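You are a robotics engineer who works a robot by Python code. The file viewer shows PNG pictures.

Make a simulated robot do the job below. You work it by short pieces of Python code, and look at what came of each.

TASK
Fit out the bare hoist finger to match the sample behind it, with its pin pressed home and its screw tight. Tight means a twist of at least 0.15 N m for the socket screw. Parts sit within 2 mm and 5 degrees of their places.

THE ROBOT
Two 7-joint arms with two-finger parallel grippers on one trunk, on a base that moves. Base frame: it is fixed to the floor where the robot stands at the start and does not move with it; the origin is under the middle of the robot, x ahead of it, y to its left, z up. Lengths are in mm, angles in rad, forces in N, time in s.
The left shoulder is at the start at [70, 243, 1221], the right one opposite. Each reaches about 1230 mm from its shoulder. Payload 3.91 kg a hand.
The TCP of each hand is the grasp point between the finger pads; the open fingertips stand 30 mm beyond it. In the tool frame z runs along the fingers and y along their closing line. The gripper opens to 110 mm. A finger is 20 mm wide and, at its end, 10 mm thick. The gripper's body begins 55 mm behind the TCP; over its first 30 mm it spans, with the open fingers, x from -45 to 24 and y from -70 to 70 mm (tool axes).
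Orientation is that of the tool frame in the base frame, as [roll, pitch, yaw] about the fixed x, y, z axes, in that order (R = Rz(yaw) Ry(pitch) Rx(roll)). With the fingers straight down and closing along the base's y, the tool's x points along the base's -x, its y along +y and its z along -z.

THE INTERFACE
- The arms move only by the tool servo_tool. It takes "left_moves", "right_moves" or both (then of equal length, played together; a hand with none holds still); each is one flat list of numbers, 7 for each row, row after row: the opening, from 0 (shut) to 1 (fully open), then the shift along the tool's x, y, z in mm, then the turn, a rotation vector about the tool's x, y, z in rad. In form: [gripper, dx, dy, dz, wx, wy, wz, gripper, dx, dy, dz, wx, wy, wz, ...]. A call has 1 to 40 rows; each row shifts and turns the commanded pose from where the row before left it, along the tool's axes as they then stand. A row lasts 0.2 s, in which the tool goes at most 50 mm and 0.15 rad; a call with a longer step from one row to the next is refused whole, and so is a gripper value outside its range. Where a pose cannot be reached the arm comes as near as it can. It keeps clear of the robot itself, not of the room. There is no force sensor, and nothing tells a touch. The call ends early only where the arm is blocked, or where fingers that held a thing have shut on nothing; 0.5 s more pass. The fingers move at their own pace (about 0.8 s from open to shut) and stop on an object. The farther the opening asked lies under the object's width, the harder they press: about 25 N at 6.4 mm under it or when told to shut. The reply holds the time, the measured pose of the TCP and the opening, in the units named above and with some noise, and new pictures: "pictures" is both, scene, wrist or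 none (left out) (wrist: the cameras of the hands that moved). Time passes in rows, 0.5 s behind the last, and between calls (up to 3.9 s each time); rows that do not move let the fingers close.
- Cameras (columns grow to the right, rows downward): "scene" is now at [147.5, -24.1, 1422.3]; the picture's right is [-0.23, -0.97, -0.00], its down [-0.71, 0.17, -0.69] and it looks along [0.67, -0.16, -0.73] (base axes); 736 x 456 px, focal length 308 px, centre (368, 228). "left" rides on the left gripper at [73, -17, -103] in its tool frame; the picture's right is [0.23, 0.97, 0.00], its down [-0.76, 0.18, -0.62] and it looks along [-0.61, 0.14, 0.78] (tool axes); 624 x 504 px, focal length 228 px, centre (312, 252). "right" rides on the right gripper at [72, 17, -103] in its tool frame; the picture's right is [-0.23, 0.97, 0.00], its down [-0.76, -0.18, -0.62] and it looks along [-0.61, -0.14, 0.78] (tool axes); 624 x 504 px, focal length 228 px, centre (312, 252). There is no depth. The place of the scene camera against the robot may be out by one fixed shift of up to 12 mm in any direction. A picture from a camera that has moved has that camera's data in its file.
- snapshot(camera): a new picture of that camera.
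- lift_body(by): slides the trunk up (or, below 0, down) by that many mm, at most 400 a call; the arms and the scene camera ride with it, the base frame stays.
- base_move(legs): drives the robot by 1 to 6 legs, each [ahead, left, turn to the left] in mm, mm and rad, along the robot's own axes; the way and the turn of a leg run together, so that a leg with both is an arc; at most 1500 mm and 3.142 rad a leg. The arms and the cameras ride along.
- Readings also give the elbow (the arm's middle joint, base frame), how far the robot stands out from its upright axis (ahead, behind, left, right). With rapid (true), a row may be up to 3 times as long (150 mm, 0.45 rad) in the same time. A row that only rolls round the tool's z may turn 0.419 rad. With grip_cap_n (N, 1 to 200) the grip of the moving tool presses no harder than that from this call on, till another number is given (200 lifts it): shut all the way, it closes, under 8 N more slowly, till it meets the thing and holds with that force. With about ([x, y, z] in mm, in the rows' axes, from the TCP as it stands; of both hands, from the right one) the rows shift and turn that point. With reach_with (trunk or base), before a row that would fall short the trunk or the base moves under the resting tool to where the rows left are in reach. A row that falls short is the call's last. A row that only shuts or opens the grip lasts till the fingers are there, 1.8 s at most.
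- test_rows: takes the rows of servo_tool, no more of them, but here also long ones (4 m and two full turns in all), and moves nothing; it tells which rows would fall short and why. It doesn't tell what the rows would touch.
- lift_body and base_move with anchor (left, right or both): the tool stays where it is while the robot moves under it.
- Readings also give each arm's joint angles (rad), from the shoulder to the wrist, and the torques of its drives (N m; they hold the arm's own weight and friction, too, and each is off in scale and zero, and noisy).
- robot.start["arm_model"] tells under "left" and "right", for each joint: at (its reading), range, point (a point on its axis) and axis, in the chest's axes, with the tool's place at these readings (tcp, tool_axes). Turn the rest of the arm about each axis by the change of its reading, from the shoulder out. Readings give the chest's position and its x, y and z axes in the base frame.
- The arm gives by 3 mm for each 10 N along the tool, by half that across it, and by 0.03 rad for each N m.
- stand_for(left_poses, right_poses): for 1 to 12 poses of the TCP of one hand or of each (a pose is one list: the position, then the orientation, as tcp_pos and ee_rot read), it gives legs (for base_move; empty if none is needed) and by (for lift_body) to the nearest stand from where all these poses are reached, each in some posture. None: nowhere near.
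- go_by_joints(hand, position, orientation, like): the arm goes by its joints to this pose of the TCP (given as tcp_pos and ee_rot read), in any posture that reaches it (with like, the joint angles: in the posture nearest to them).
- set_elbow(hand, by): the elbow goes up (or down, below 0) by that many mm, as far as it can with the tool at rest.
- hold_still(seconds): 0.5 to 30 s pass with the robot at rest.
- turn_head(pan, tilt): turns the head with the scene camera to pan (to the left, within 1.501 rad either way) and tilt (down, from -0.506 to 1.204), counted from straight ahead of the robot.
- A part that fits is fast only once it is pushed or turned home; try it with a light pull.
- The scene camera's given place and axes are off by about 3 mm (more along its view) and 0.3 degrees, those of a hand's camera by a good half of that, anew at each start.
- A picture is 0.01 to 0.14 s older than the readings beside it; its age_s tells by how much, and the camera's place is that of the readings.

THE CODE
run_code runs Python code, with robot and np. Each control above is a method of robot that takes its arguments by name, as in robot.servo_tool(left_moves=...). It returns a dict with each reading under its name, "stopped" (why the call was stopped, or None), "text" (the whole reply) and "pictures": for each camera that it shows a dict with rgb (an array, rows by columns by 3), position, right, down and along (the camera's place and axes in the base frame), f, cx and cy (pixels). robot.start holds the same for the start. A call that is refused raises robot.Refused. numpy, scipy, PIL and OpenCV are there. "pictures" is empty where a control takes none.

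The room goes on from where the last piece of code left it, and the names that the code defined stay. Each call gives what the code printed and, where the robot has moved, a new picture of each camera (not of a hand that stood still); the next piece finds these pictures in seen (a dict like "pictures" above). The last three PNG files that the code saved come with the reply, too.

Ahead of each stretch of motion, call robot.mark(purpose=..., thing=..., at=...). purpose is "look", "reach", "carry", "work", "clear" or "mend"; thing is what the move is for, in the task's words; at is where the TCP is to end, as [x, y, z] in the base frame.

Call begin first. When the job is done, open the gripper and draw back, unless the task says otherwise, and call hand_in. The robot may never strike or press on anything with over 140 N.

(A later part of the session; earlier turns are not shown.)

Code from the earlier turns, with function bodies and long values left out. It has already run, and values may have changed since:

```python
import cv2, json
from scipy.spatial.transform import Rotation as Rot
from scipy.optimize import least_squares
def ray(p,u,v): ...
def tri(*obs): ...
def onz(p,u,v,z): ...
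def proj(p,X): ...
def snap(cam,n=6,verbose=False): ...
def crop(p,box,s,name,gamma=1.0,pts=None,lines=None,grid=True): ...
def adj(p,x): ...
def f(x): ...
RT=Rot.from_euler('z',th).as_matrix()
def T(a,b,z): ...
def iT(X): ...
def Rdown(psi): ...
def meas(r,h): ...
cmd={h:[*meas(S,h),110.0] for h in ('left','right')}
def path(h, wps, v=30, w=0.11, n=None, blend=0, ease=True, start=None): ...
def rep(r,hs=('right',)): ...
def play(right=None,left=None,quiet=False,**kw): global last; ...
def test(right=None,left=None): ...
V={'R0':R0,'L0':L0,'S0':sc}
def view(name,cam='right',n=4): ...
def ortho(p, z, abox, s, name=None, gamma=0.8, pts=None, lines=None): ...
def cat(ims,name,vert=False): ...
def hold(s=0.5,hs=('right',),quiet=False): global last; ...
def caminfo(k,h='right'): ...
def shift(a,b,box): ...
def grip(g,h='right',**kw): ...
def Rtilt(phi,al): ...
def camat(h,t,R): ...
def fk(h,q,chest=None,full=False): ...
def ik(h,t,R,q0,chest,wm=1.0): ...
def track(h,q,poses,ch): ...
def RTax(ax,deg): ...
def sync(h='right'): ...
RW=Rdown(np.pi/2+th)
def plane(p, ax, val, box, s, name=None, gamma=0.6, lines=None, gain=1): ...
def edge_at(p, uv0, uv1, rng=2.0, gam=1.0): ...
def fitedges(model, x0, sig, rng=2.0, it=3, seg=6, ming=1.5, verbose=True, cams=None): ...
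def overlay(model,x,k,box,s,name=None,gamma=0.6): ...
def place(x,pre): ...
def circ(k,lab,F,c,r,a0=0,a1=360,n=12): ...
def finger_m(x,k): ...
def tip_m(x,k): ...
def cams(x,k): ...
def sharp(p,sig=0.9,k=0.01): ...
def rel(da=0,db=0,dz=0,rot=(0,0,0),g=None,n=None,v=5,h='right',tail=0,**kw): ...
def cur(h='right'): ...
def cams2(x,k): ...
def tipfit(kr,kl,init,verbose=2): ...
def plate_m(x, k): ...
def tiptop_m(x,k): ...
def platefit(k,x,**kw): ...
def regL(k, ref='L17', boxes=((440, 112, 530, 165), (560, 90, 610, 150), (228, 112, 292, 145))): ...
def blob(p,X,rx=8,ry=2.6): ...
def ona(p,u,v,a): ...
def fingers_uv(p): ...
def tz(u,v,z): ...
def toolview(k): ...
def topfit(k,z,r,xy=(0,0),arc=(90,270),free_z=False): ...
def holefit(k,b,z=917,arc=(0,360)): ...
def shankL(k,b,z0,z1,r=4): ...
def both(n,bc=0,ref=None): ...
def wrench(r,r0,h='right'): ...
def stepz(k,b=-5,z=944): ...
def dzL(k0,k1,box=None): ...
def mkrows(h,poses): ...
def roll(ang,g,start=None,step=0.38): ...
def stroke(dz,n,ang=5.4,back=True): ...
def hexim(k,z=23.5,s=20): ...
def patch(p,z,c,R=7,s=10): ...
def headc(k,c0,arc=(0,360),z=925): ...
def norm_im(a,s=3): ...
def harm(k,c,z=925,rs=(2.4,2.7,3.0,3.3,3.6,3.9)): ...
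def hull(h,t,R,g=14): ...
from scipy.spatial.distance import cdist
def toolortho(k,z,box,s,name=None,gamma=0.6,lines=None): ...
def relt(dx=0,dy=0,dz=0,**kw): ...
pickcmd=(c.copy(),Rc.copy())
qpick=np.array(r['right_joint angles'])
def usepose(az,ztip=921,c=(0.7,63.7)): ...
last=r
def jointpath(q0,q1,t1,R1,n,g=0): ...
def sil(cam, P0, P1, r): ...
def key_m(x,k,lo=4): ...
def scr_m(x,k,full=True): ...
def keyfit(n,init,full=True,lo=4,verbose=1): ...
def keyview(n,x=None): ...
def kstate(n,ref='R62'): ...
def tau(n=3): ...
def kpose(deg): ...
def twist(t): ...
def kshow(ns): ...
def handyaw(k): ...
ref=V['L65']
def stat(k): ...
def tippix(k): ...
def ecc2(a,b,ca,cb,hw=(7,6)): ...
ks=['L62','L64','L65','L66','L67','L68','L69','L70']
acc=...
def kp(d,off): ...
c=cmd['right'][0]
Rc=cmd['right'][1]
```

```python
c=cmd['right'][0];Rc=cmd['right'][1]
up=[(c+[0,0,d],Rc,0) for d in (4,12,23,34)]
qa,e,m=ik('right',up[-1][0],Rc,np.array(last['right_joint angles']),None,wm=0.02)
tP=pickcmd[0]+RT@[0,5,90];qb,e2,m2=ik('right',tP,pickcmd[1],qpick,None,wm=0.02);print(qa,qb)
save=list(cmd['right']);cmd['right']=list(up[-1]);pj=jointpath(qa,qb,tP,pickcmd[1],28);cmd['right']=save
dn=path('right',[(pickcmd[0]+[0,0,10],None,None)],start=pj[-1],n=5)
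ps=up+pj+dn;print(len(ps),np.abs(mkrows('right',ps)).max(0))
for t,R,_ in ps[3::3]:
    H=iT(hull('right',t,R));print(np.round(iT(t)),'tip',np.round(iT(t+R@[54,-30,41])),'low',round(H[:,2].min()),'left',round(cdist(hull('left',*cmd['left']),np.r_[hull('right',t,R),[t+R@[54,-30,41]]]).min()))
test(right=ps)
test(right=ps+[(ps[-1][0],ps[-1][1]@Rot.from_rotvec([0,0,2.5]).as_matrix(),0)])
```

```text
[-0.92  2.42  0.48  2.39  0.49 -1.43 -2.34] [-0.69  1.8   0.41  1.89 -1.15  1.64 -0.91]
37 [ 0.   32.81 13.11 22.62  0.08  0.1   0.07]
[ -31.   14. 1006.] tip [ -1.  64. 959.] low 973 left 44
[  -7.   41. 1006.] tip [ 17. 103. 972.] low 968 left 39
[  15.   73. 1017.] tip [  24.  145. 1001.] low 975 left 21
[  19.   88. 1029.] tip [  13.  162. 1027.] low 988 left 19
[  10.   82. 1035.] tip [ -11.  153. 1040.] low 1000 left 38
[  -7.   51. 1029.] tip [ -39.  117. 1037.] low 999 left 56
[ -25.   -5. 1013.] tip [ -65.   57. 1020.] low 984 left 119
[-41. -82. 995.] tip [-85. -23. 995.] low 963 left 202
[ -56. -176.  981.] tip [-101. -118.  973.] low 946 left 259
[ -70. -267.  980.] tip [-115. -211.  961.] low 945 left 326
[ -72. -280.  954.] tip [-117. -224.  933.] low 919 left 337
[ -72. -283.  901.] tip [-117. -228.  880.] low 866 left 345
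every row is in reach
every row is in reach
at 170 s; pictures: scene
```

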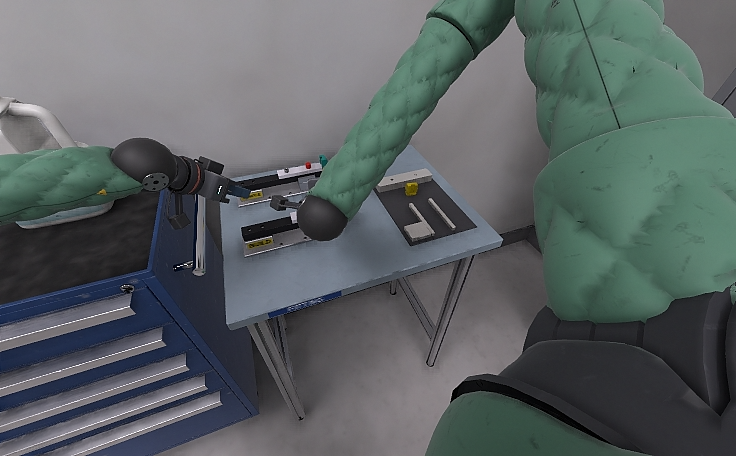

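```python
def wristpath(start,q0,q1,t1,R1,n,bump=35):
    t0,R0_,_=start;a0,A0=fk('right',q0);a1,A1=fk('right',q1)
    w0,w1=Rot.from_matrix(R0_@A0.T).as_rotvec(),Rot.from_matrix(R1@A1.T).as_rotvec()
    wt=np.ones(n);wt[0]=wt[-1]=.5;out=[];Q=[]
    for s_ in np.cumsum(wt)/wt.sum():
        ql=q0+s_*(q1-q0);b=np.array([0,0,bump*np.sin(np.pi*s_)]);tg=a0+s_*(a1-a0)+b
        d=least_squares(lambda d:np.r_[fk('right',ql+np.r_[d,0,0,0])[0]-tg,3*d],np.zeros(4)).x;q=ql+np.r_[d,0,0,0];Q.append(q)
        out.append((t0+s_*(t1-t0)+b,Rot.from_rotvec(w0+s_*(w1-w0)).as_matrix()@fk('right',q)[1],0))
    return out,np.array(Q)
pj,Q=wristpath(up[-1],qa,qb,tP,pickcmd[1],28);print(Q.min(0),Q.max(0))
ps=up+pj+dn;print(len(ps),np.abs(mkrows('right',ps)).max(0))
for t,R,_ in ps[3::3]:
    H=iT(hull('right',t,R));print(np.round(iT(t)),'tip',np.round(iT(t+R@[54,-30,41])),'low',round(H[:,2].min()),'left',round(cdist(hull('left',*cmd['left']),np.r_[hull('right',t,R),[t+R@[54,-30,41]]]).min()))
test(right=ps)
```

```text
[-0.91  1.29  0.02  1.89 -1.15 -1.37 -2.31] [-0.43  2.39  0.7   2.44  0.46  1.64 -0.91]
37 [ 0.   11.4  13.11 22.62  0.31  0.79  0.32]
[ -31.   14. 1006.] tip [ -1.  64. 959.] low 973 left 44
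[ -35.  -13. 1013.] tip [ -9.  50. 984.] low 976 left 98
[ -39.  -45. 1021.] tip [ -19.   26. 1014.] low 982 left 146
[ -44.  -78. 1027.] tip [ -23.  -15. 1060.] low 988 left 173
[ -48. -110. 1029.] tip [ -37.  -51. 1073.] low 988 left 209
[ -53. -143. 1027.] tip [ -53.  -84. 1073.] low 985 left 242
[ -58. -175. 1021.] tip [ -67. -114. 1062.] low 986 left 274
[ -62. -207. 1011.] tip [ -80. -143. 1042.] low 989 left 306
[ -67. -240.  998.] tip [-110. -183.  978.] low 962 left 307
[ -71. -272.  983.] tip [-114. -214.  966.] low 948 left 338
[ -72. -280.  954.] tip [-117. -224.  933.] low 919 left 337
[ -72. -283.  901.] tip [-117. -228.  880.] low 866 left 345
every row is in reach
at 170 s; pictures: scene
```

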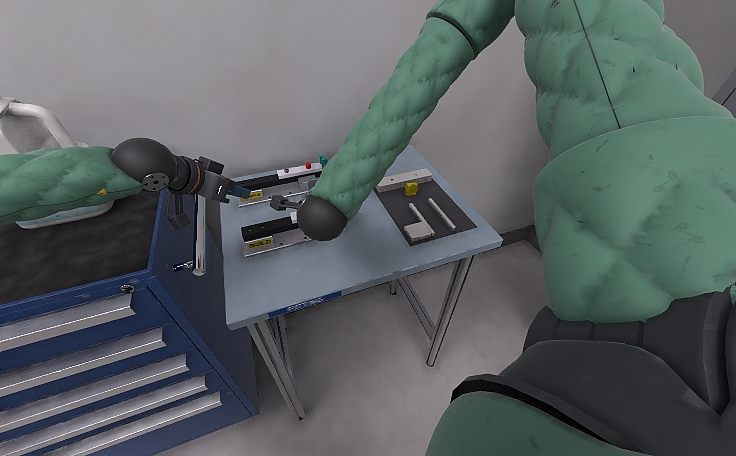

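```python
def wristpath(start,q0,q1,t1,R1,n):
    t0,R0_,_=start;a0,A0=fk('right',q0);a1,A1=fk('right',q1)
    w0,w1=Rot.from_matrix(R0_@A0.T).as_rotvec(),Rot.from_matrix(R1@A1.T).as_rotvec()
    wt=np.ones(n);wt[0]=wt[-1]=.5;out=[];Q=[];d=np.zeros(4)
    for s_ in np.cumsum(wt)/wt.sum():
        ql=q0+s_*(q1-q0);u=0.1*s_+0.9*s_**2.6;b=np.array([0,0,28*np.sin(np.pi*s_)]);tg=a0+u*(a1-a0)+b
        d=least_squares(lambda d:np.r_[fk('right',ql+np.r_[d,0,0,0])[0]-tg,3*d],d).x;q=ql+np.r_[d,0,0,0];Q.append(q)
        out.append((t0+u*(t1-t0)+b,Rot.from_rotvec(w0+s_*(w1-w0)).as_matrix()@fk('right',q)[1],0))
    return out,np.array(Q)
pj,Q=wristpath(up[-1],qa,qb,tP,pickcmd[1],28);print(Q.min(0),Q.max(0))
ps=up+pj+dn;rw=mkrows('right',ps);print(len(ps),np.linalg.norm(rw[:,1:4],axis=1).max(),np.linalg.norm(rw[:,4:],axis=1).max())
for t,R,_ in ps[3::3]:
    H=iT(hull('right',t,R));print(np.round(iT(t)),'tip',np.round(iT(t+R@[54,-30,41])),'low',round(H[:,2].min()),'left',round(cdist(hull('left',*cmd['left']),np.r_[hull('right',t,R),[t+R@[54,-30,41]]]).min()))
test(right=ps)
```

```text
[-0.9   1.56  0.31  1.89 -1.15 -1.37 -2.31] [-0.56  2.4   0.5   2.42  0.46  1.64 -0.91]
37 26.19632455675288 0.3087680502723687
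[ -31.   14. 1006.] tip [ -1.  64. 959.] low 973 left 44
[ -31.   11. 1013.] tip [ -8.  75. 983.] low 976 left 81
[ -32.    4. 1022.] tip [ -18.   77. 1013.] low 982 left 100
[ -34.   -8. 1027.] tip [ -28.   65. 1041.] low 987 left 99
[ -37.  -27. 1029.] tip [ -40.   41. 1059.] low 990 left 118
[ -41.  -53. 1028.] tip [ -54.   11. 1062.] low 992 left 148
[ -46.  -90. 1022.] tip [ -68.  -26. 1052.] low 996 left 188
[ -52. -136. 1012.] tip [ -82.  -72. 1032.] low 986 left 238
[ -60. -194.  999.] tip [ -96. -130. 1004.] low 966 left 302
[ -70. -265.  983.] tip [-114. -208.  965.] low 948 left 328
[ -72. -280.  954.] tip [-117. -224.  933.] low 919 left 337
[ -72. -283.  901.] tip [-117. -228.  880.] low 866 left 345
every row is in reach
at 170 s; pictures: scene
```

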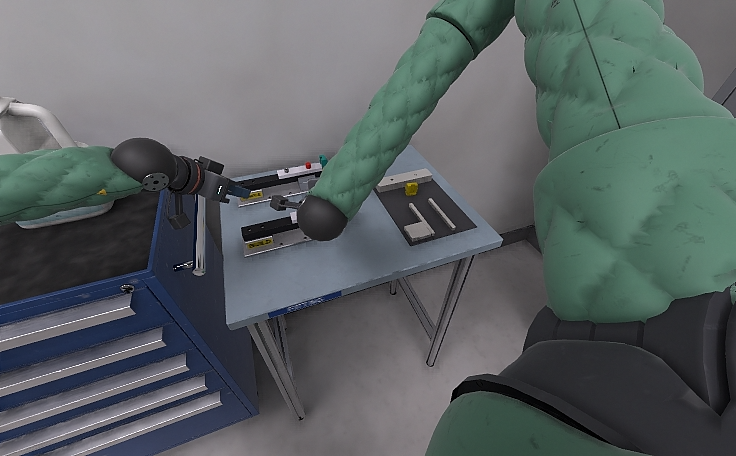

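```python
def wristpath(start,q0,q1,t1,R1,n):
    t0,R0_,_=start;a0,A0=fk('right',q0);a1,A1=fk('right',q1);e0,e1=t0-a0,t1-a1
    w0,w1=Rot.from_matrix(R0_@A0.T).as_rotvec(),Rot.from_matrix(R1@A1.T).as_rotvec()
    wt=np.ones(n);wt[0]=wt[-1]=.5;out=[];Q=[]
    for s_ in np.cumsum(wt)/wt.sum():
        q=q0+s_*(q1-q0);bm=np.sin(np.pi*s_**0.85);q=q+bm*np.array([0.04,-0.13,0.03,0.0,0,0,0]);Q.append(q);t,R=fk('right',q)
        out.append((t+e0+s_*(e1-e0),Rot.from_rotvec(w0+s_*(w1-w0)).as_matrix()@R,0))
    return out,np.array(Q)
pj,Q=wristpath(up[-1],qa,qb,tP,pickcmd[1],28);print(Q.min(0),Q.max(0))
ps=up+pj+dn;rw=mkrows('right',ps);print(len(ps),np.linalg.norm(rw[:,1:4],axis=1).max(),np.linalg.norm(rw[:,4:],axis=1).max())
for t,R,_ in ps[3::3]:
    H=iT(hull('right',t,R));print(np.round(iT(t)),'tip',np.round(iT(t+R@[54,-30,41])),'low',round(H[:,2].min()),'left',round(cdist(hull('left',*cmd['left']),np.r_[hull('right',t,R),[t+R@[54,-30,41]]]).min()))
test(right=ps)
```

```text
[-0.91  1.8   0.41  1.89 -1.15 -1.37 -2.31] [-0.69  2.4   0.49  2.39  0.46  1.64 -0.91]
37 31.60081336700176 0.1352797838444459
[ -31.   14. 1006.] tip [ -1.  64. 959.] low 973 left 44
[   4.   33. 1021.] tip [ 29.  97. 992.] low 979 left 45
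[  30.   51. 1046.] tip [  42.  123. 1038.] low 999 left 62
[  37.   57. 1067.] tip [  35.  130. 1073.] low 1020 left 64
[  27.   48. 1075.] tip [  11.  119. 1088.] low 1032 left 60
[   9.   22. 1064.] tip [ -19.   90. 1079.] low 1033 left 70
[ -14.  -23. 1040.] tip [ -50.   41. 1051.] low 1011 left 120
[ -35.  -88. 1010.] tip [ -76.  -26. 1014.] low 979 left 198
[ -54. -170.  986.] tip [ -97. -110.  981.] low 951 left 263
[ -69. -262.  980.] tip [-114. -206.  961.] low 944 left 324
[ -72. -280.  954.] tip [-117. -224.  933.] low 919 left 337
[ -72. -283.  901.] tip [-117. -228.  880.] low 866 left 345
every row is in reach
at 170 s; pictures: scene
```

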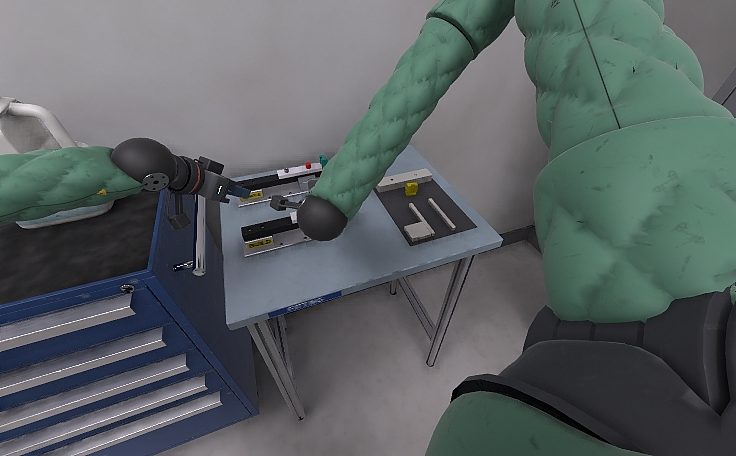

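```python
r=play(right=ps)
view('R74');view('L74','left',10)
cat([toolortho('R59',24,(-45,70,-25,40),8),toolortho('R74',24,(-45,70,-25,40),8)],'a.png')
crop(V['L74'],(20,70,170,200),7,'b.png',0.7)
```

```text
right t 177.6 T [ -75.42 -282.56  898.5 ] err(T) [-3.49  0.32 -2.  ] rot mrad [ 1.97 -1.07 -4.63] open 5.3
   q [-0.68  2.25 -0.1   1.88 -0.81  1.1  -1.19] tau [27.46 30.12  7.16 -4.32 -0.21  0.78  0.16] elbow [287.3, -376.5, 1460.2] chest [-7.2, 286.2, 1220.3]
at 178 s; pictures: scene, right, a.png, b.png
```

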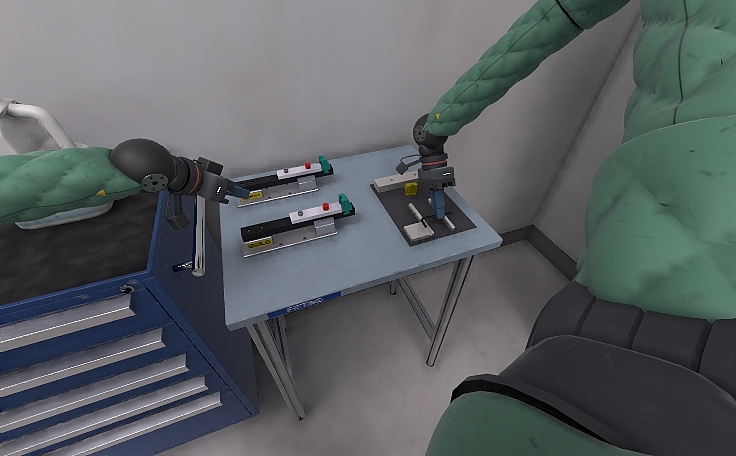

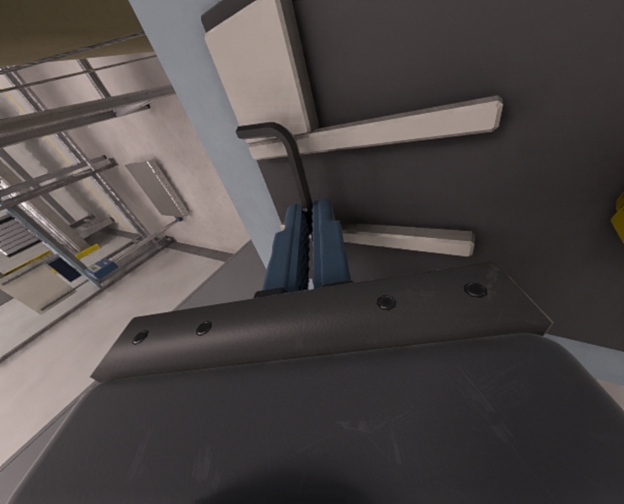

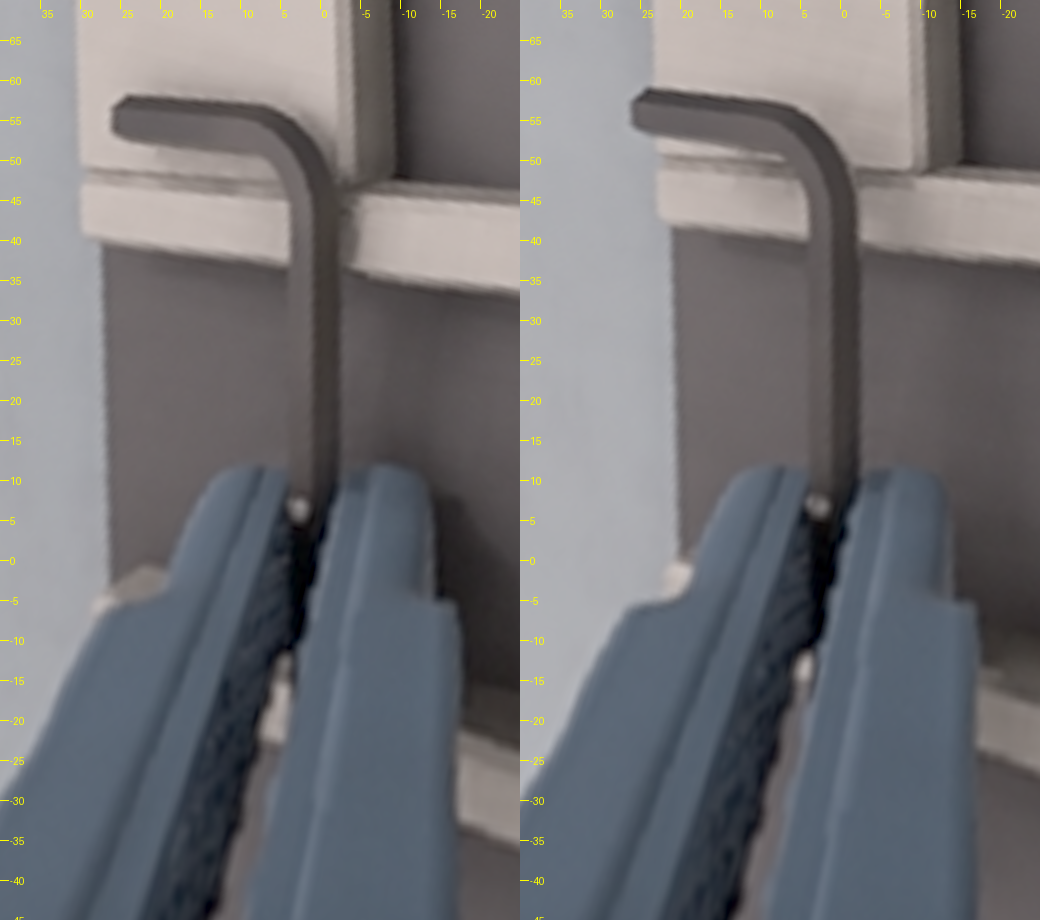

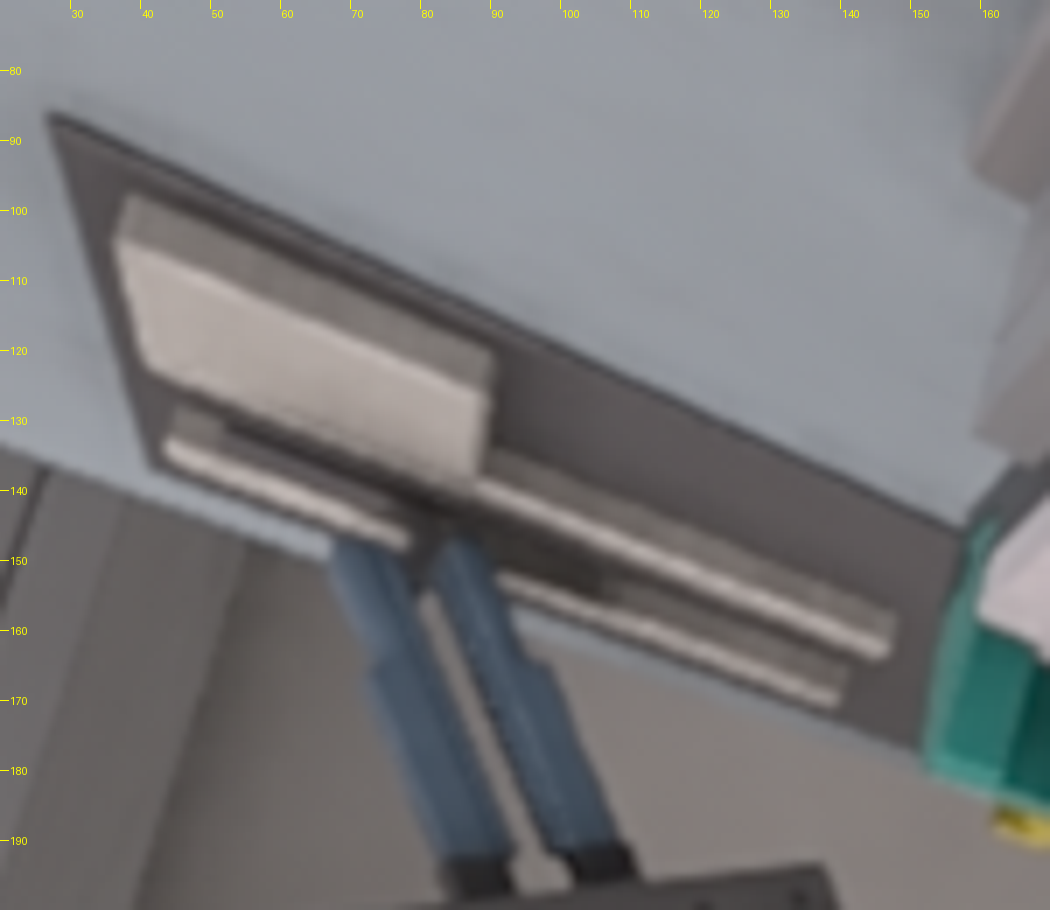

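```python
def offset(kref,k,pts):
    X_=np.array([onz(V[kref],u,v,866) for u,v in pts]);uv=[]
    for (u,v),x in zip(pts,X_):
        cb=proj(V[k],x);uv.append(cb+ecc2(kref,k,np.array([u,v],float),cb,(9,9)))
    s=least_squares(lambda d:(proj(adj(V[kref],np.r_[RT@d,0,0,0]),X_)-uv).ravel(),np.ones(3));return s.x,np.abs(s.fun).max()
pts=[(493,108),(468,242),(243,162),(300,135),(203,32)]
d,e=offset('R59','R74',pts);print(d,e);assert 6<d[2]<13 and e<3
r=rel(-d[0]*0.7,0,-d[2]+0.2,n=4)
view('R75');print(offset('R59','R75',pts),wrench(last,V['R74']['rd']))
cat([toolortho('R59',24,(-45,70,-25,40),8),toolortho('R75',24,(-45,70,-25,40),8)],'a.png')
```

```text
[-1.37 -0.49  8.32] 1.4988347104815034
right t 178.7 T [ -72.11 -281.79  891.8 ] err(T) [-1.14  1.09 -0.58] rot mrad [ 1.97 -1.07 -4.63] open 5.3
   q [-0.7   2.25 -0.09  1.87 -0.81  1.09 -1.19] tau [28.08 29.58  8.42 -4.36 -0.21  0.67  0.04] elbow [292.8, -378.1, 1455.6] chest [-7.1, 286.2, 1220.3]
(array([ 0.01, -0.06,  2.23]), np.float64(0.5646689330893366)) [0.94 0.56 0.7 ]
at 179 s; pictures: scene, right, a.png
```

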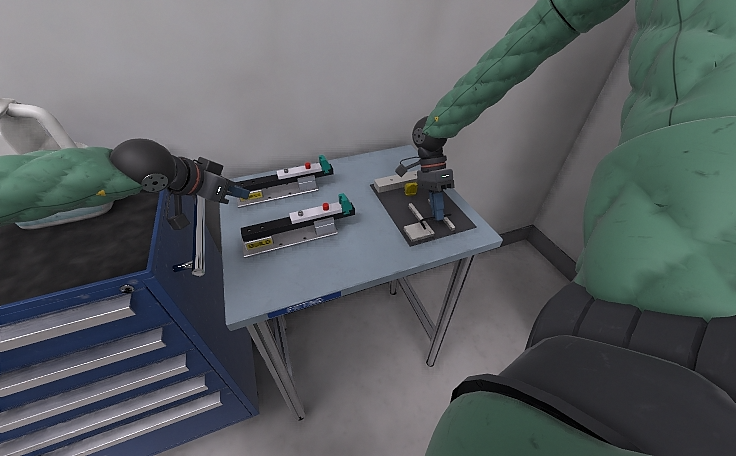

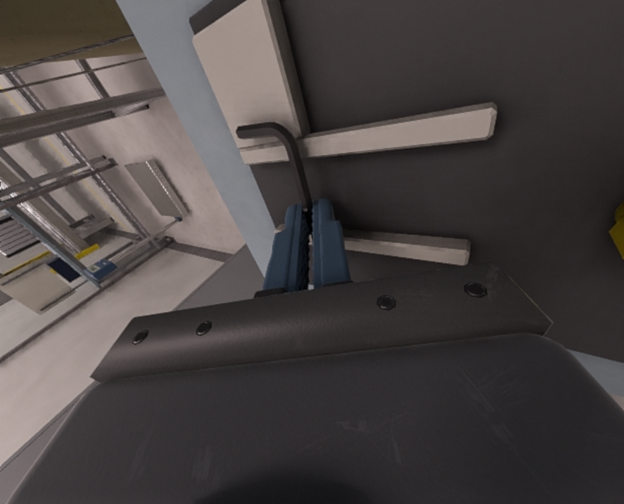

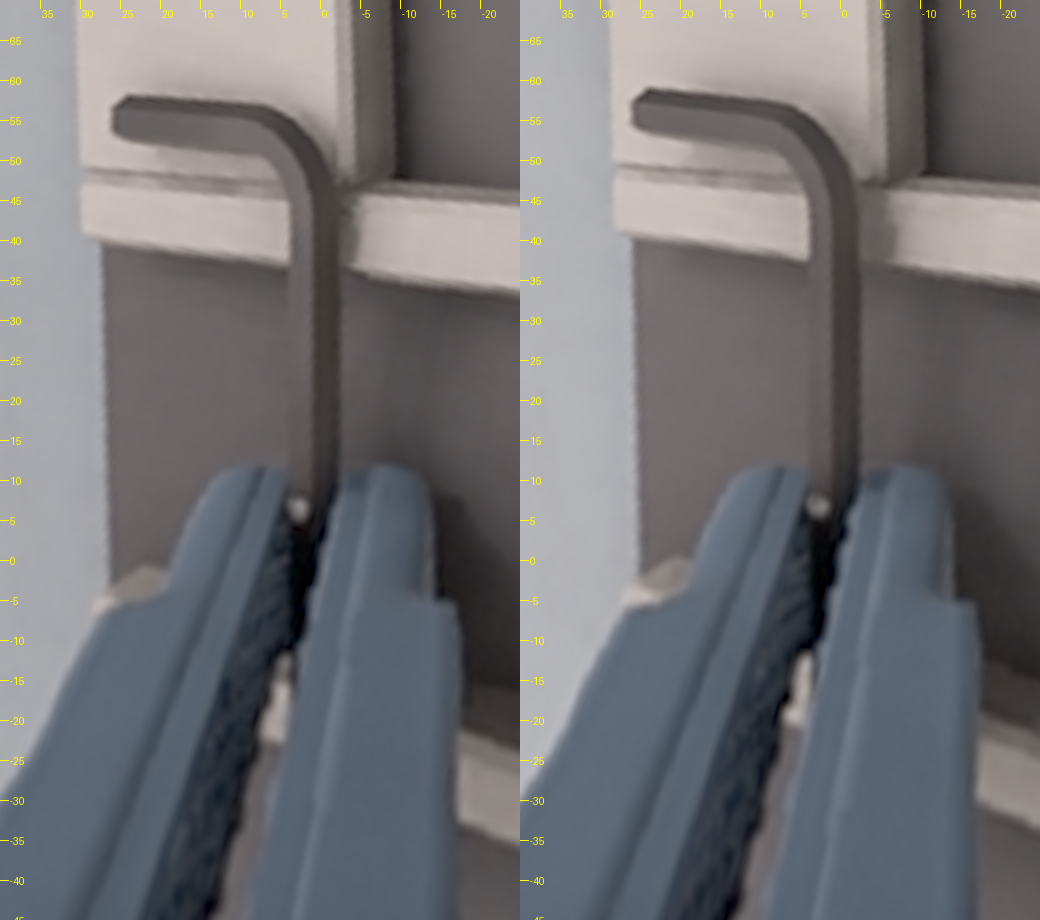

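```python
r=rel(0,0,-2.0,n=2)
robot.mark(purpose='clear',thing='hex key',at=T(-30,-283,1030).tolist())
r=grip(15)
c=cmd['right'][0];Rc=cmd['right'][1]
ps=[(c-d*Rc[:,2],Rc,15) for d in (3,10,22)]
ps+=path('right',[(T(-30,-283,1030),RW,70)],start=ps[-1],n=7)
r=play(right=ps)
view('R76',n=6);view('L76','left',10);view('S76','scene',8)
cat([ortho(V[k],869,(-130,-70,-335,-215),8,gamma=0.55) for k in ('R6','R76')],'a.png',True)
crop(V['S76'],(225,145,485,265),5,'b.png',0.7)
cat([plane(V[k],'b',63.7,(-45,25,895,980),8,None,gain=1.3) for k in ('L60','L76')],'c.png')
```

```text
right t 179.2 T [ -72.29 -282.66  890.8 ] err(T) [-1.32  0.22  0.42] rot mrad [ 1.97 -1.07 -4.63] open 5.3
   q [-0.7   2.25 -0.09  1.88 -0.82  1.09 -1.19] tau [27.65 28.95  8.29 -4.    0.3   0.7   0.02] elbow [292.8, -378.1, 1455.6] chest [-7.1, 286.3, 1220.3]
right t 180.0 T [ -73.87 -281.01  890.1 ] err(T) [-2.9   1.87 -0.28] rot mrad [ 4.   -0.13 -4.63] open 15.4
   q [-0.7   2.26 -0.09  1.87 -0.8   1.08 -1.2 ] tau [28.63 27.89  6.15 -4.08 -0.14  0.78 -0.14] elbow [294.0, -373.8, 1458.3] chest [-6.4, 285.6, 1219.5]
right t 182.5 T [ -30.77 -280.85 1031.5 ] err(T) [-0.77  2.15  1.5 ] rot mrad [-6.99  1.62 -7.3 ] open 70.4
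   q [-0.27  2.33 -0.27  2.05 -1.01  0.79 -1.06] tau [20.46 32.84  8.87 -6.2  -0.64  0.3  -0.04] elbow [180.7, -353.1, 1564.9] chest [-6.9, 286.5, 1221.1]
at 182 s; pictures: scene, right, a.png, b.png, c.png
```

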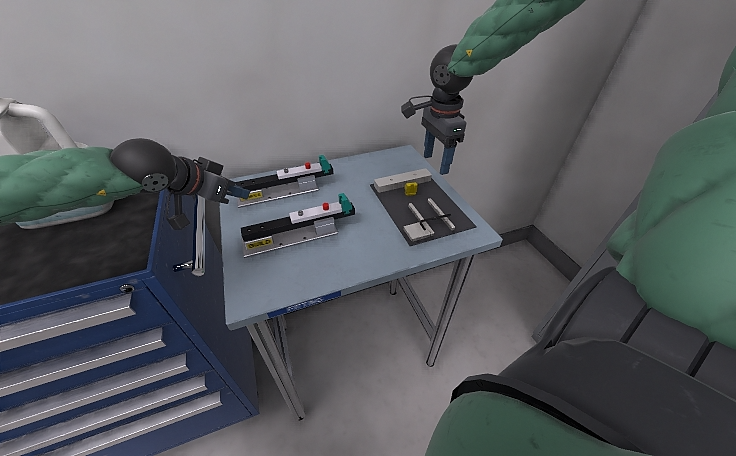

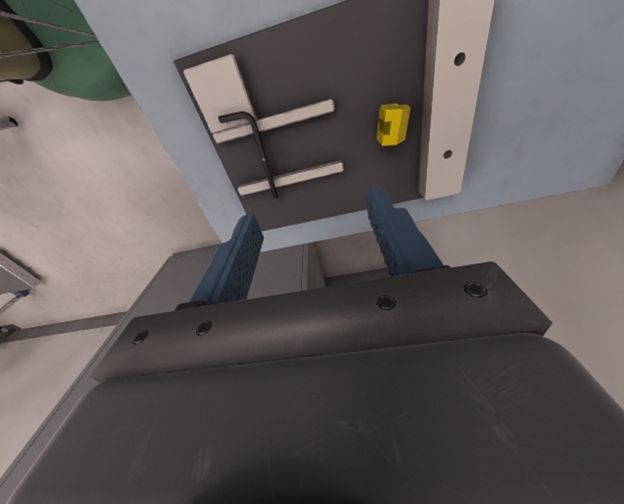

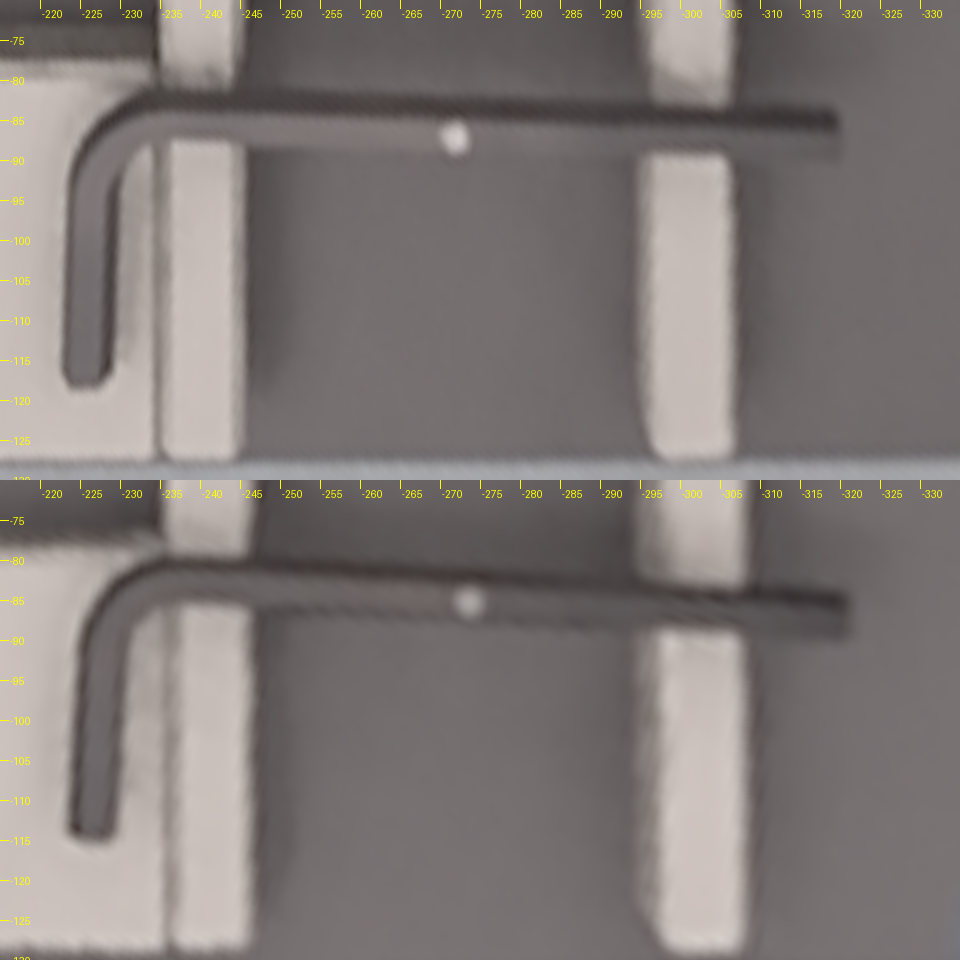

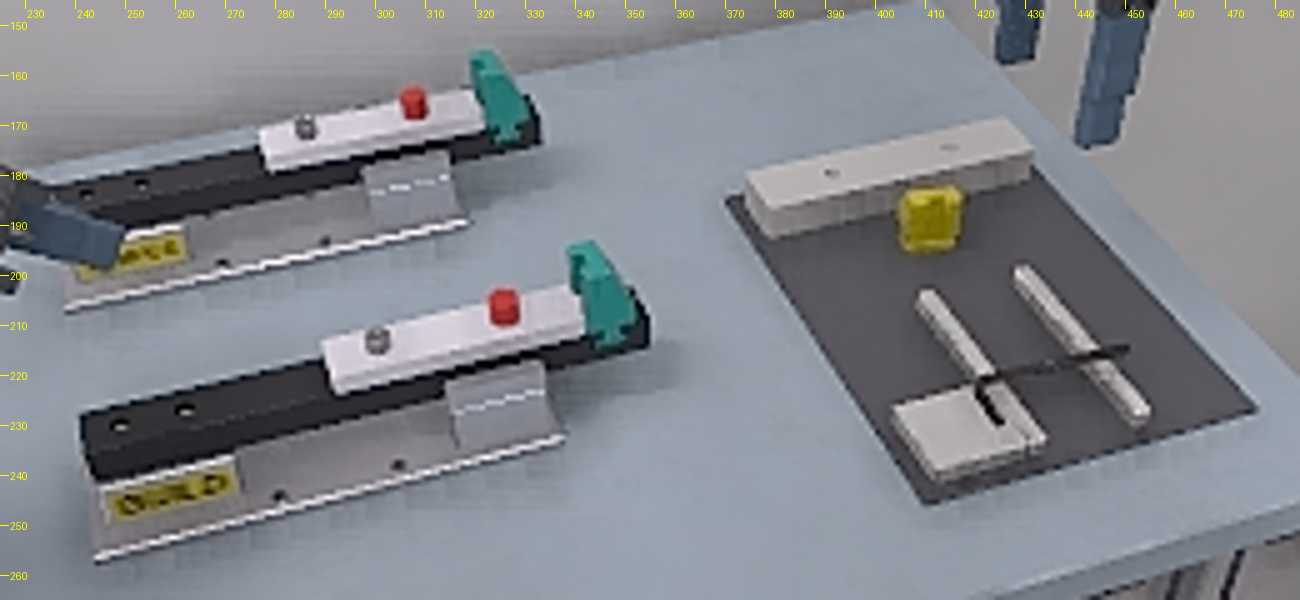

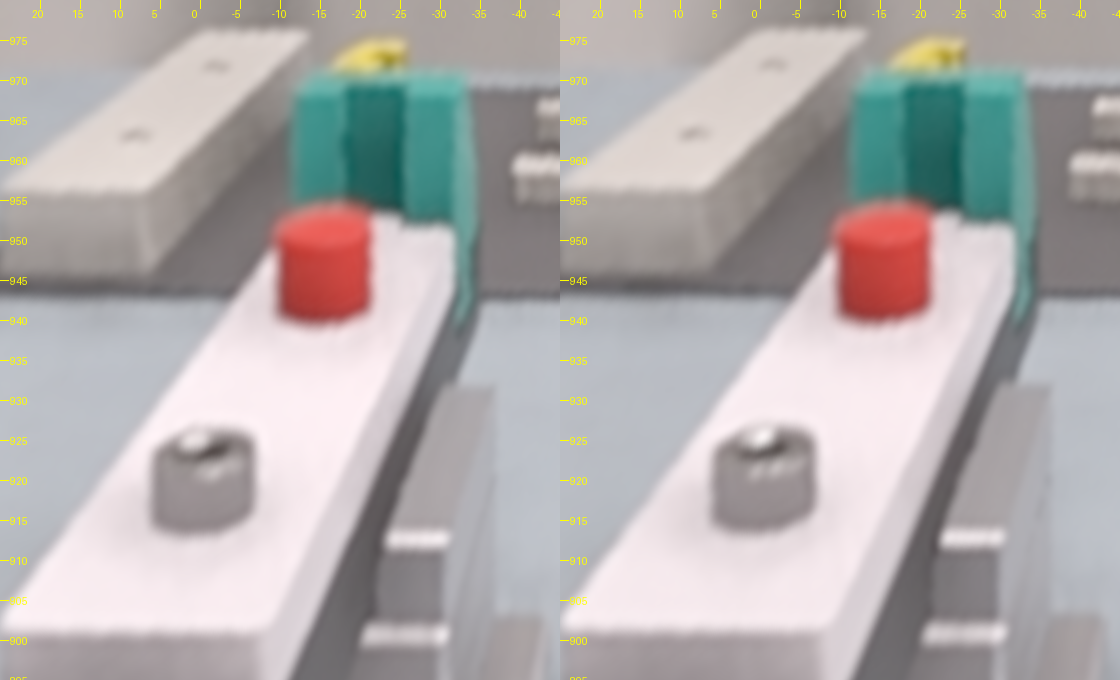

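```python
robot.mark(purpose='clear',thing='hoist finger',at=T(-40,215,1090).tolist())
pl=path('left',[(T(-40,215,1090),None,80)])
print(test(left=pl))
r=play(left=pl)
print(r['text'] if isinstance(r,dict) else r)
```

```text
every row is in reach
{'stopped': None, 'text': 'every row is in reach', 'every row is in reach': '', 'pictures': {}}
left t 184.0 T [ -41.41  216.78 1090.7 ] err(T) [-1.41  1.78  0.7 ] rot mrad [ 1.09 -2.37  5.02] open 80.4
   q [ 1.74  0.58 -1.75  2.06 -1.83  0.69 -2.66] tau [31.34 -2.61 21.3  -1.21 -0.17 -0.51  0.28] elbow [521.3, 796.1, 1295.3] chest [-7.4, 286.7, 1220.8]
time_s: 184.0
left_tcp_pos: [675.5, 182.3, 1090.7]
left_ee_rot: [3.138, 0.786, 1.977]
left_opening: 80.4
left_joint angles: [1.74, 0.581, -1.745, 2.056, -1.827, 0.695, -2.663]
left_joint torques: [31.34, -2.61, 21.3, -1.21, -0.17, -0.51, 0.28]
left_elbow: [521.3, 796.1, 1295.3]
right_tcp_pos: [558.1, -301.5, 1031.1]
right_ee_rot: [-3.14, 0.005, 1.305]
right_opening: 70.4
right_joint angles: [-0.274, 2.332, -0.269, 2.047, -1.012, 0.791, -1.063]
right_joint torques: [21.81, 35.52, 9.67, -6.41, -0.32, 0.24, 0.17]
right_elbow: [182.1, -350.1, 1562.8]
left joints allow a turn about the tool's z of: [0.349, -6.283]
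trunk travel left (down, up): [-666.0, 274.0]
robot x, y, heading: [-16.6, 294.1, -0.001]
stands out: [752.0, 270.0, 588.0, 735.0]
chest position: [-7.4, 286.7, 1220.8]
chest axes: [[0.9999, -0.006, -0.0082], [0.006, 1.0, 0.0026], [0.0082, -0.0026, 1.0]]
head pan, tilt: [-0.62, 0.75]
at 184 s; pictures: scene, left
```

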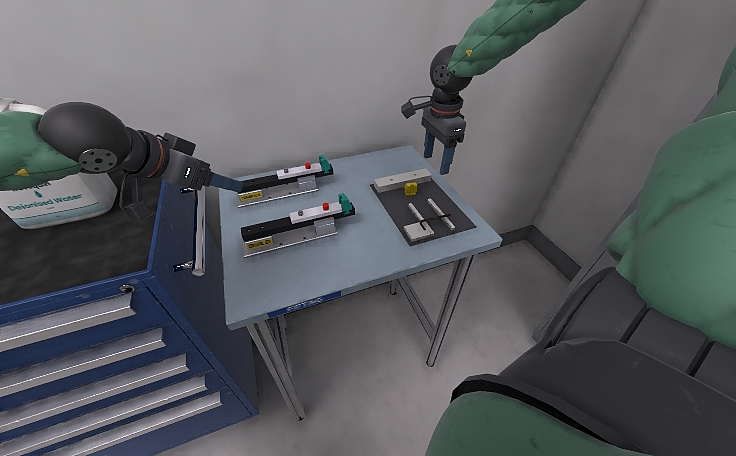

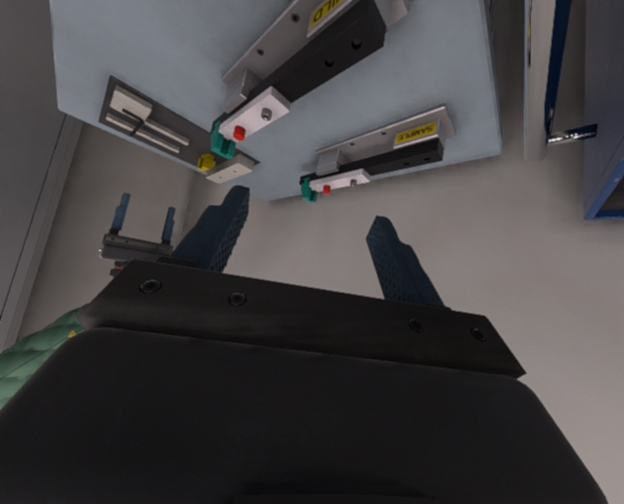

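```python
from PIL import Image
ims=[robot.snapshot(camera='scene')['pictures']['scene']['rgb'].astype(float) for _ in range(3)]
im=Image.fromarray(np.mean(ims,0).astype(np.uint8)).crop((220,140,500,280)).resize((1400,700),Image.LANCZOS)
im.save('final.png')
```

```text
at 184 s; pictures: final.png
```

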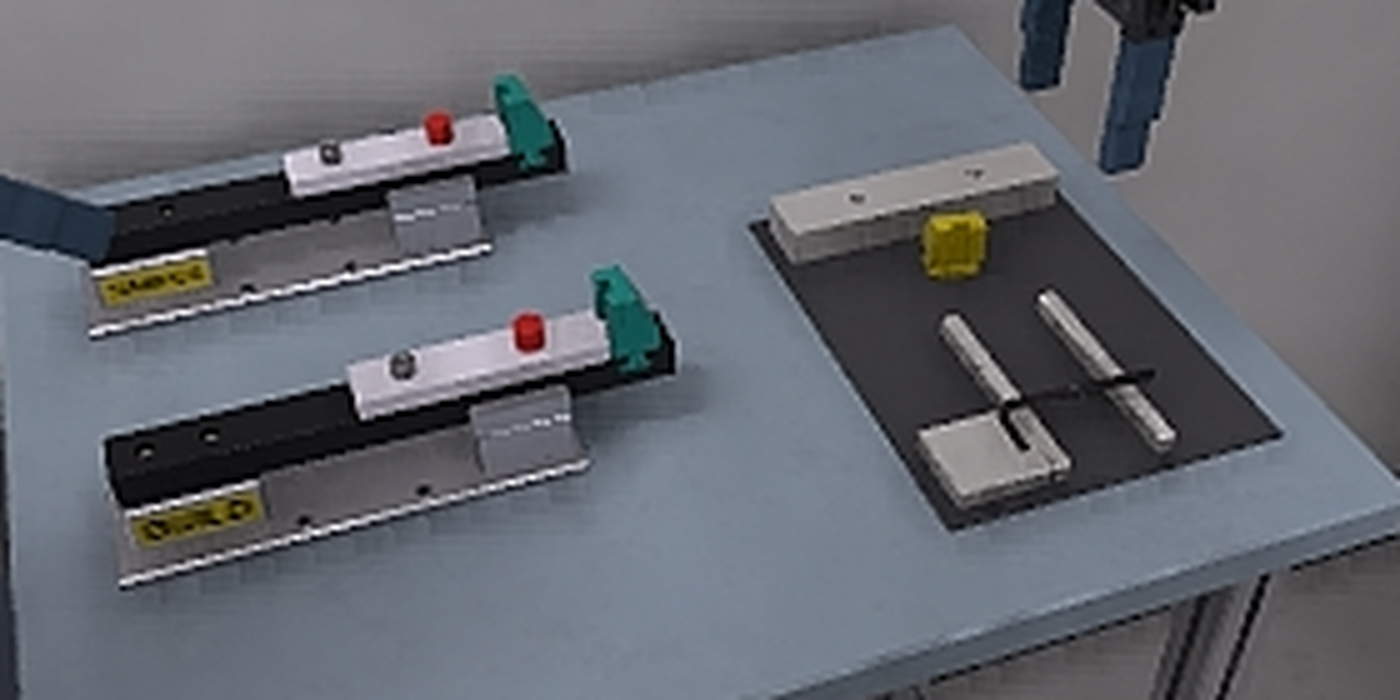

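Request:
hand_in()

```text
Handed in.
```

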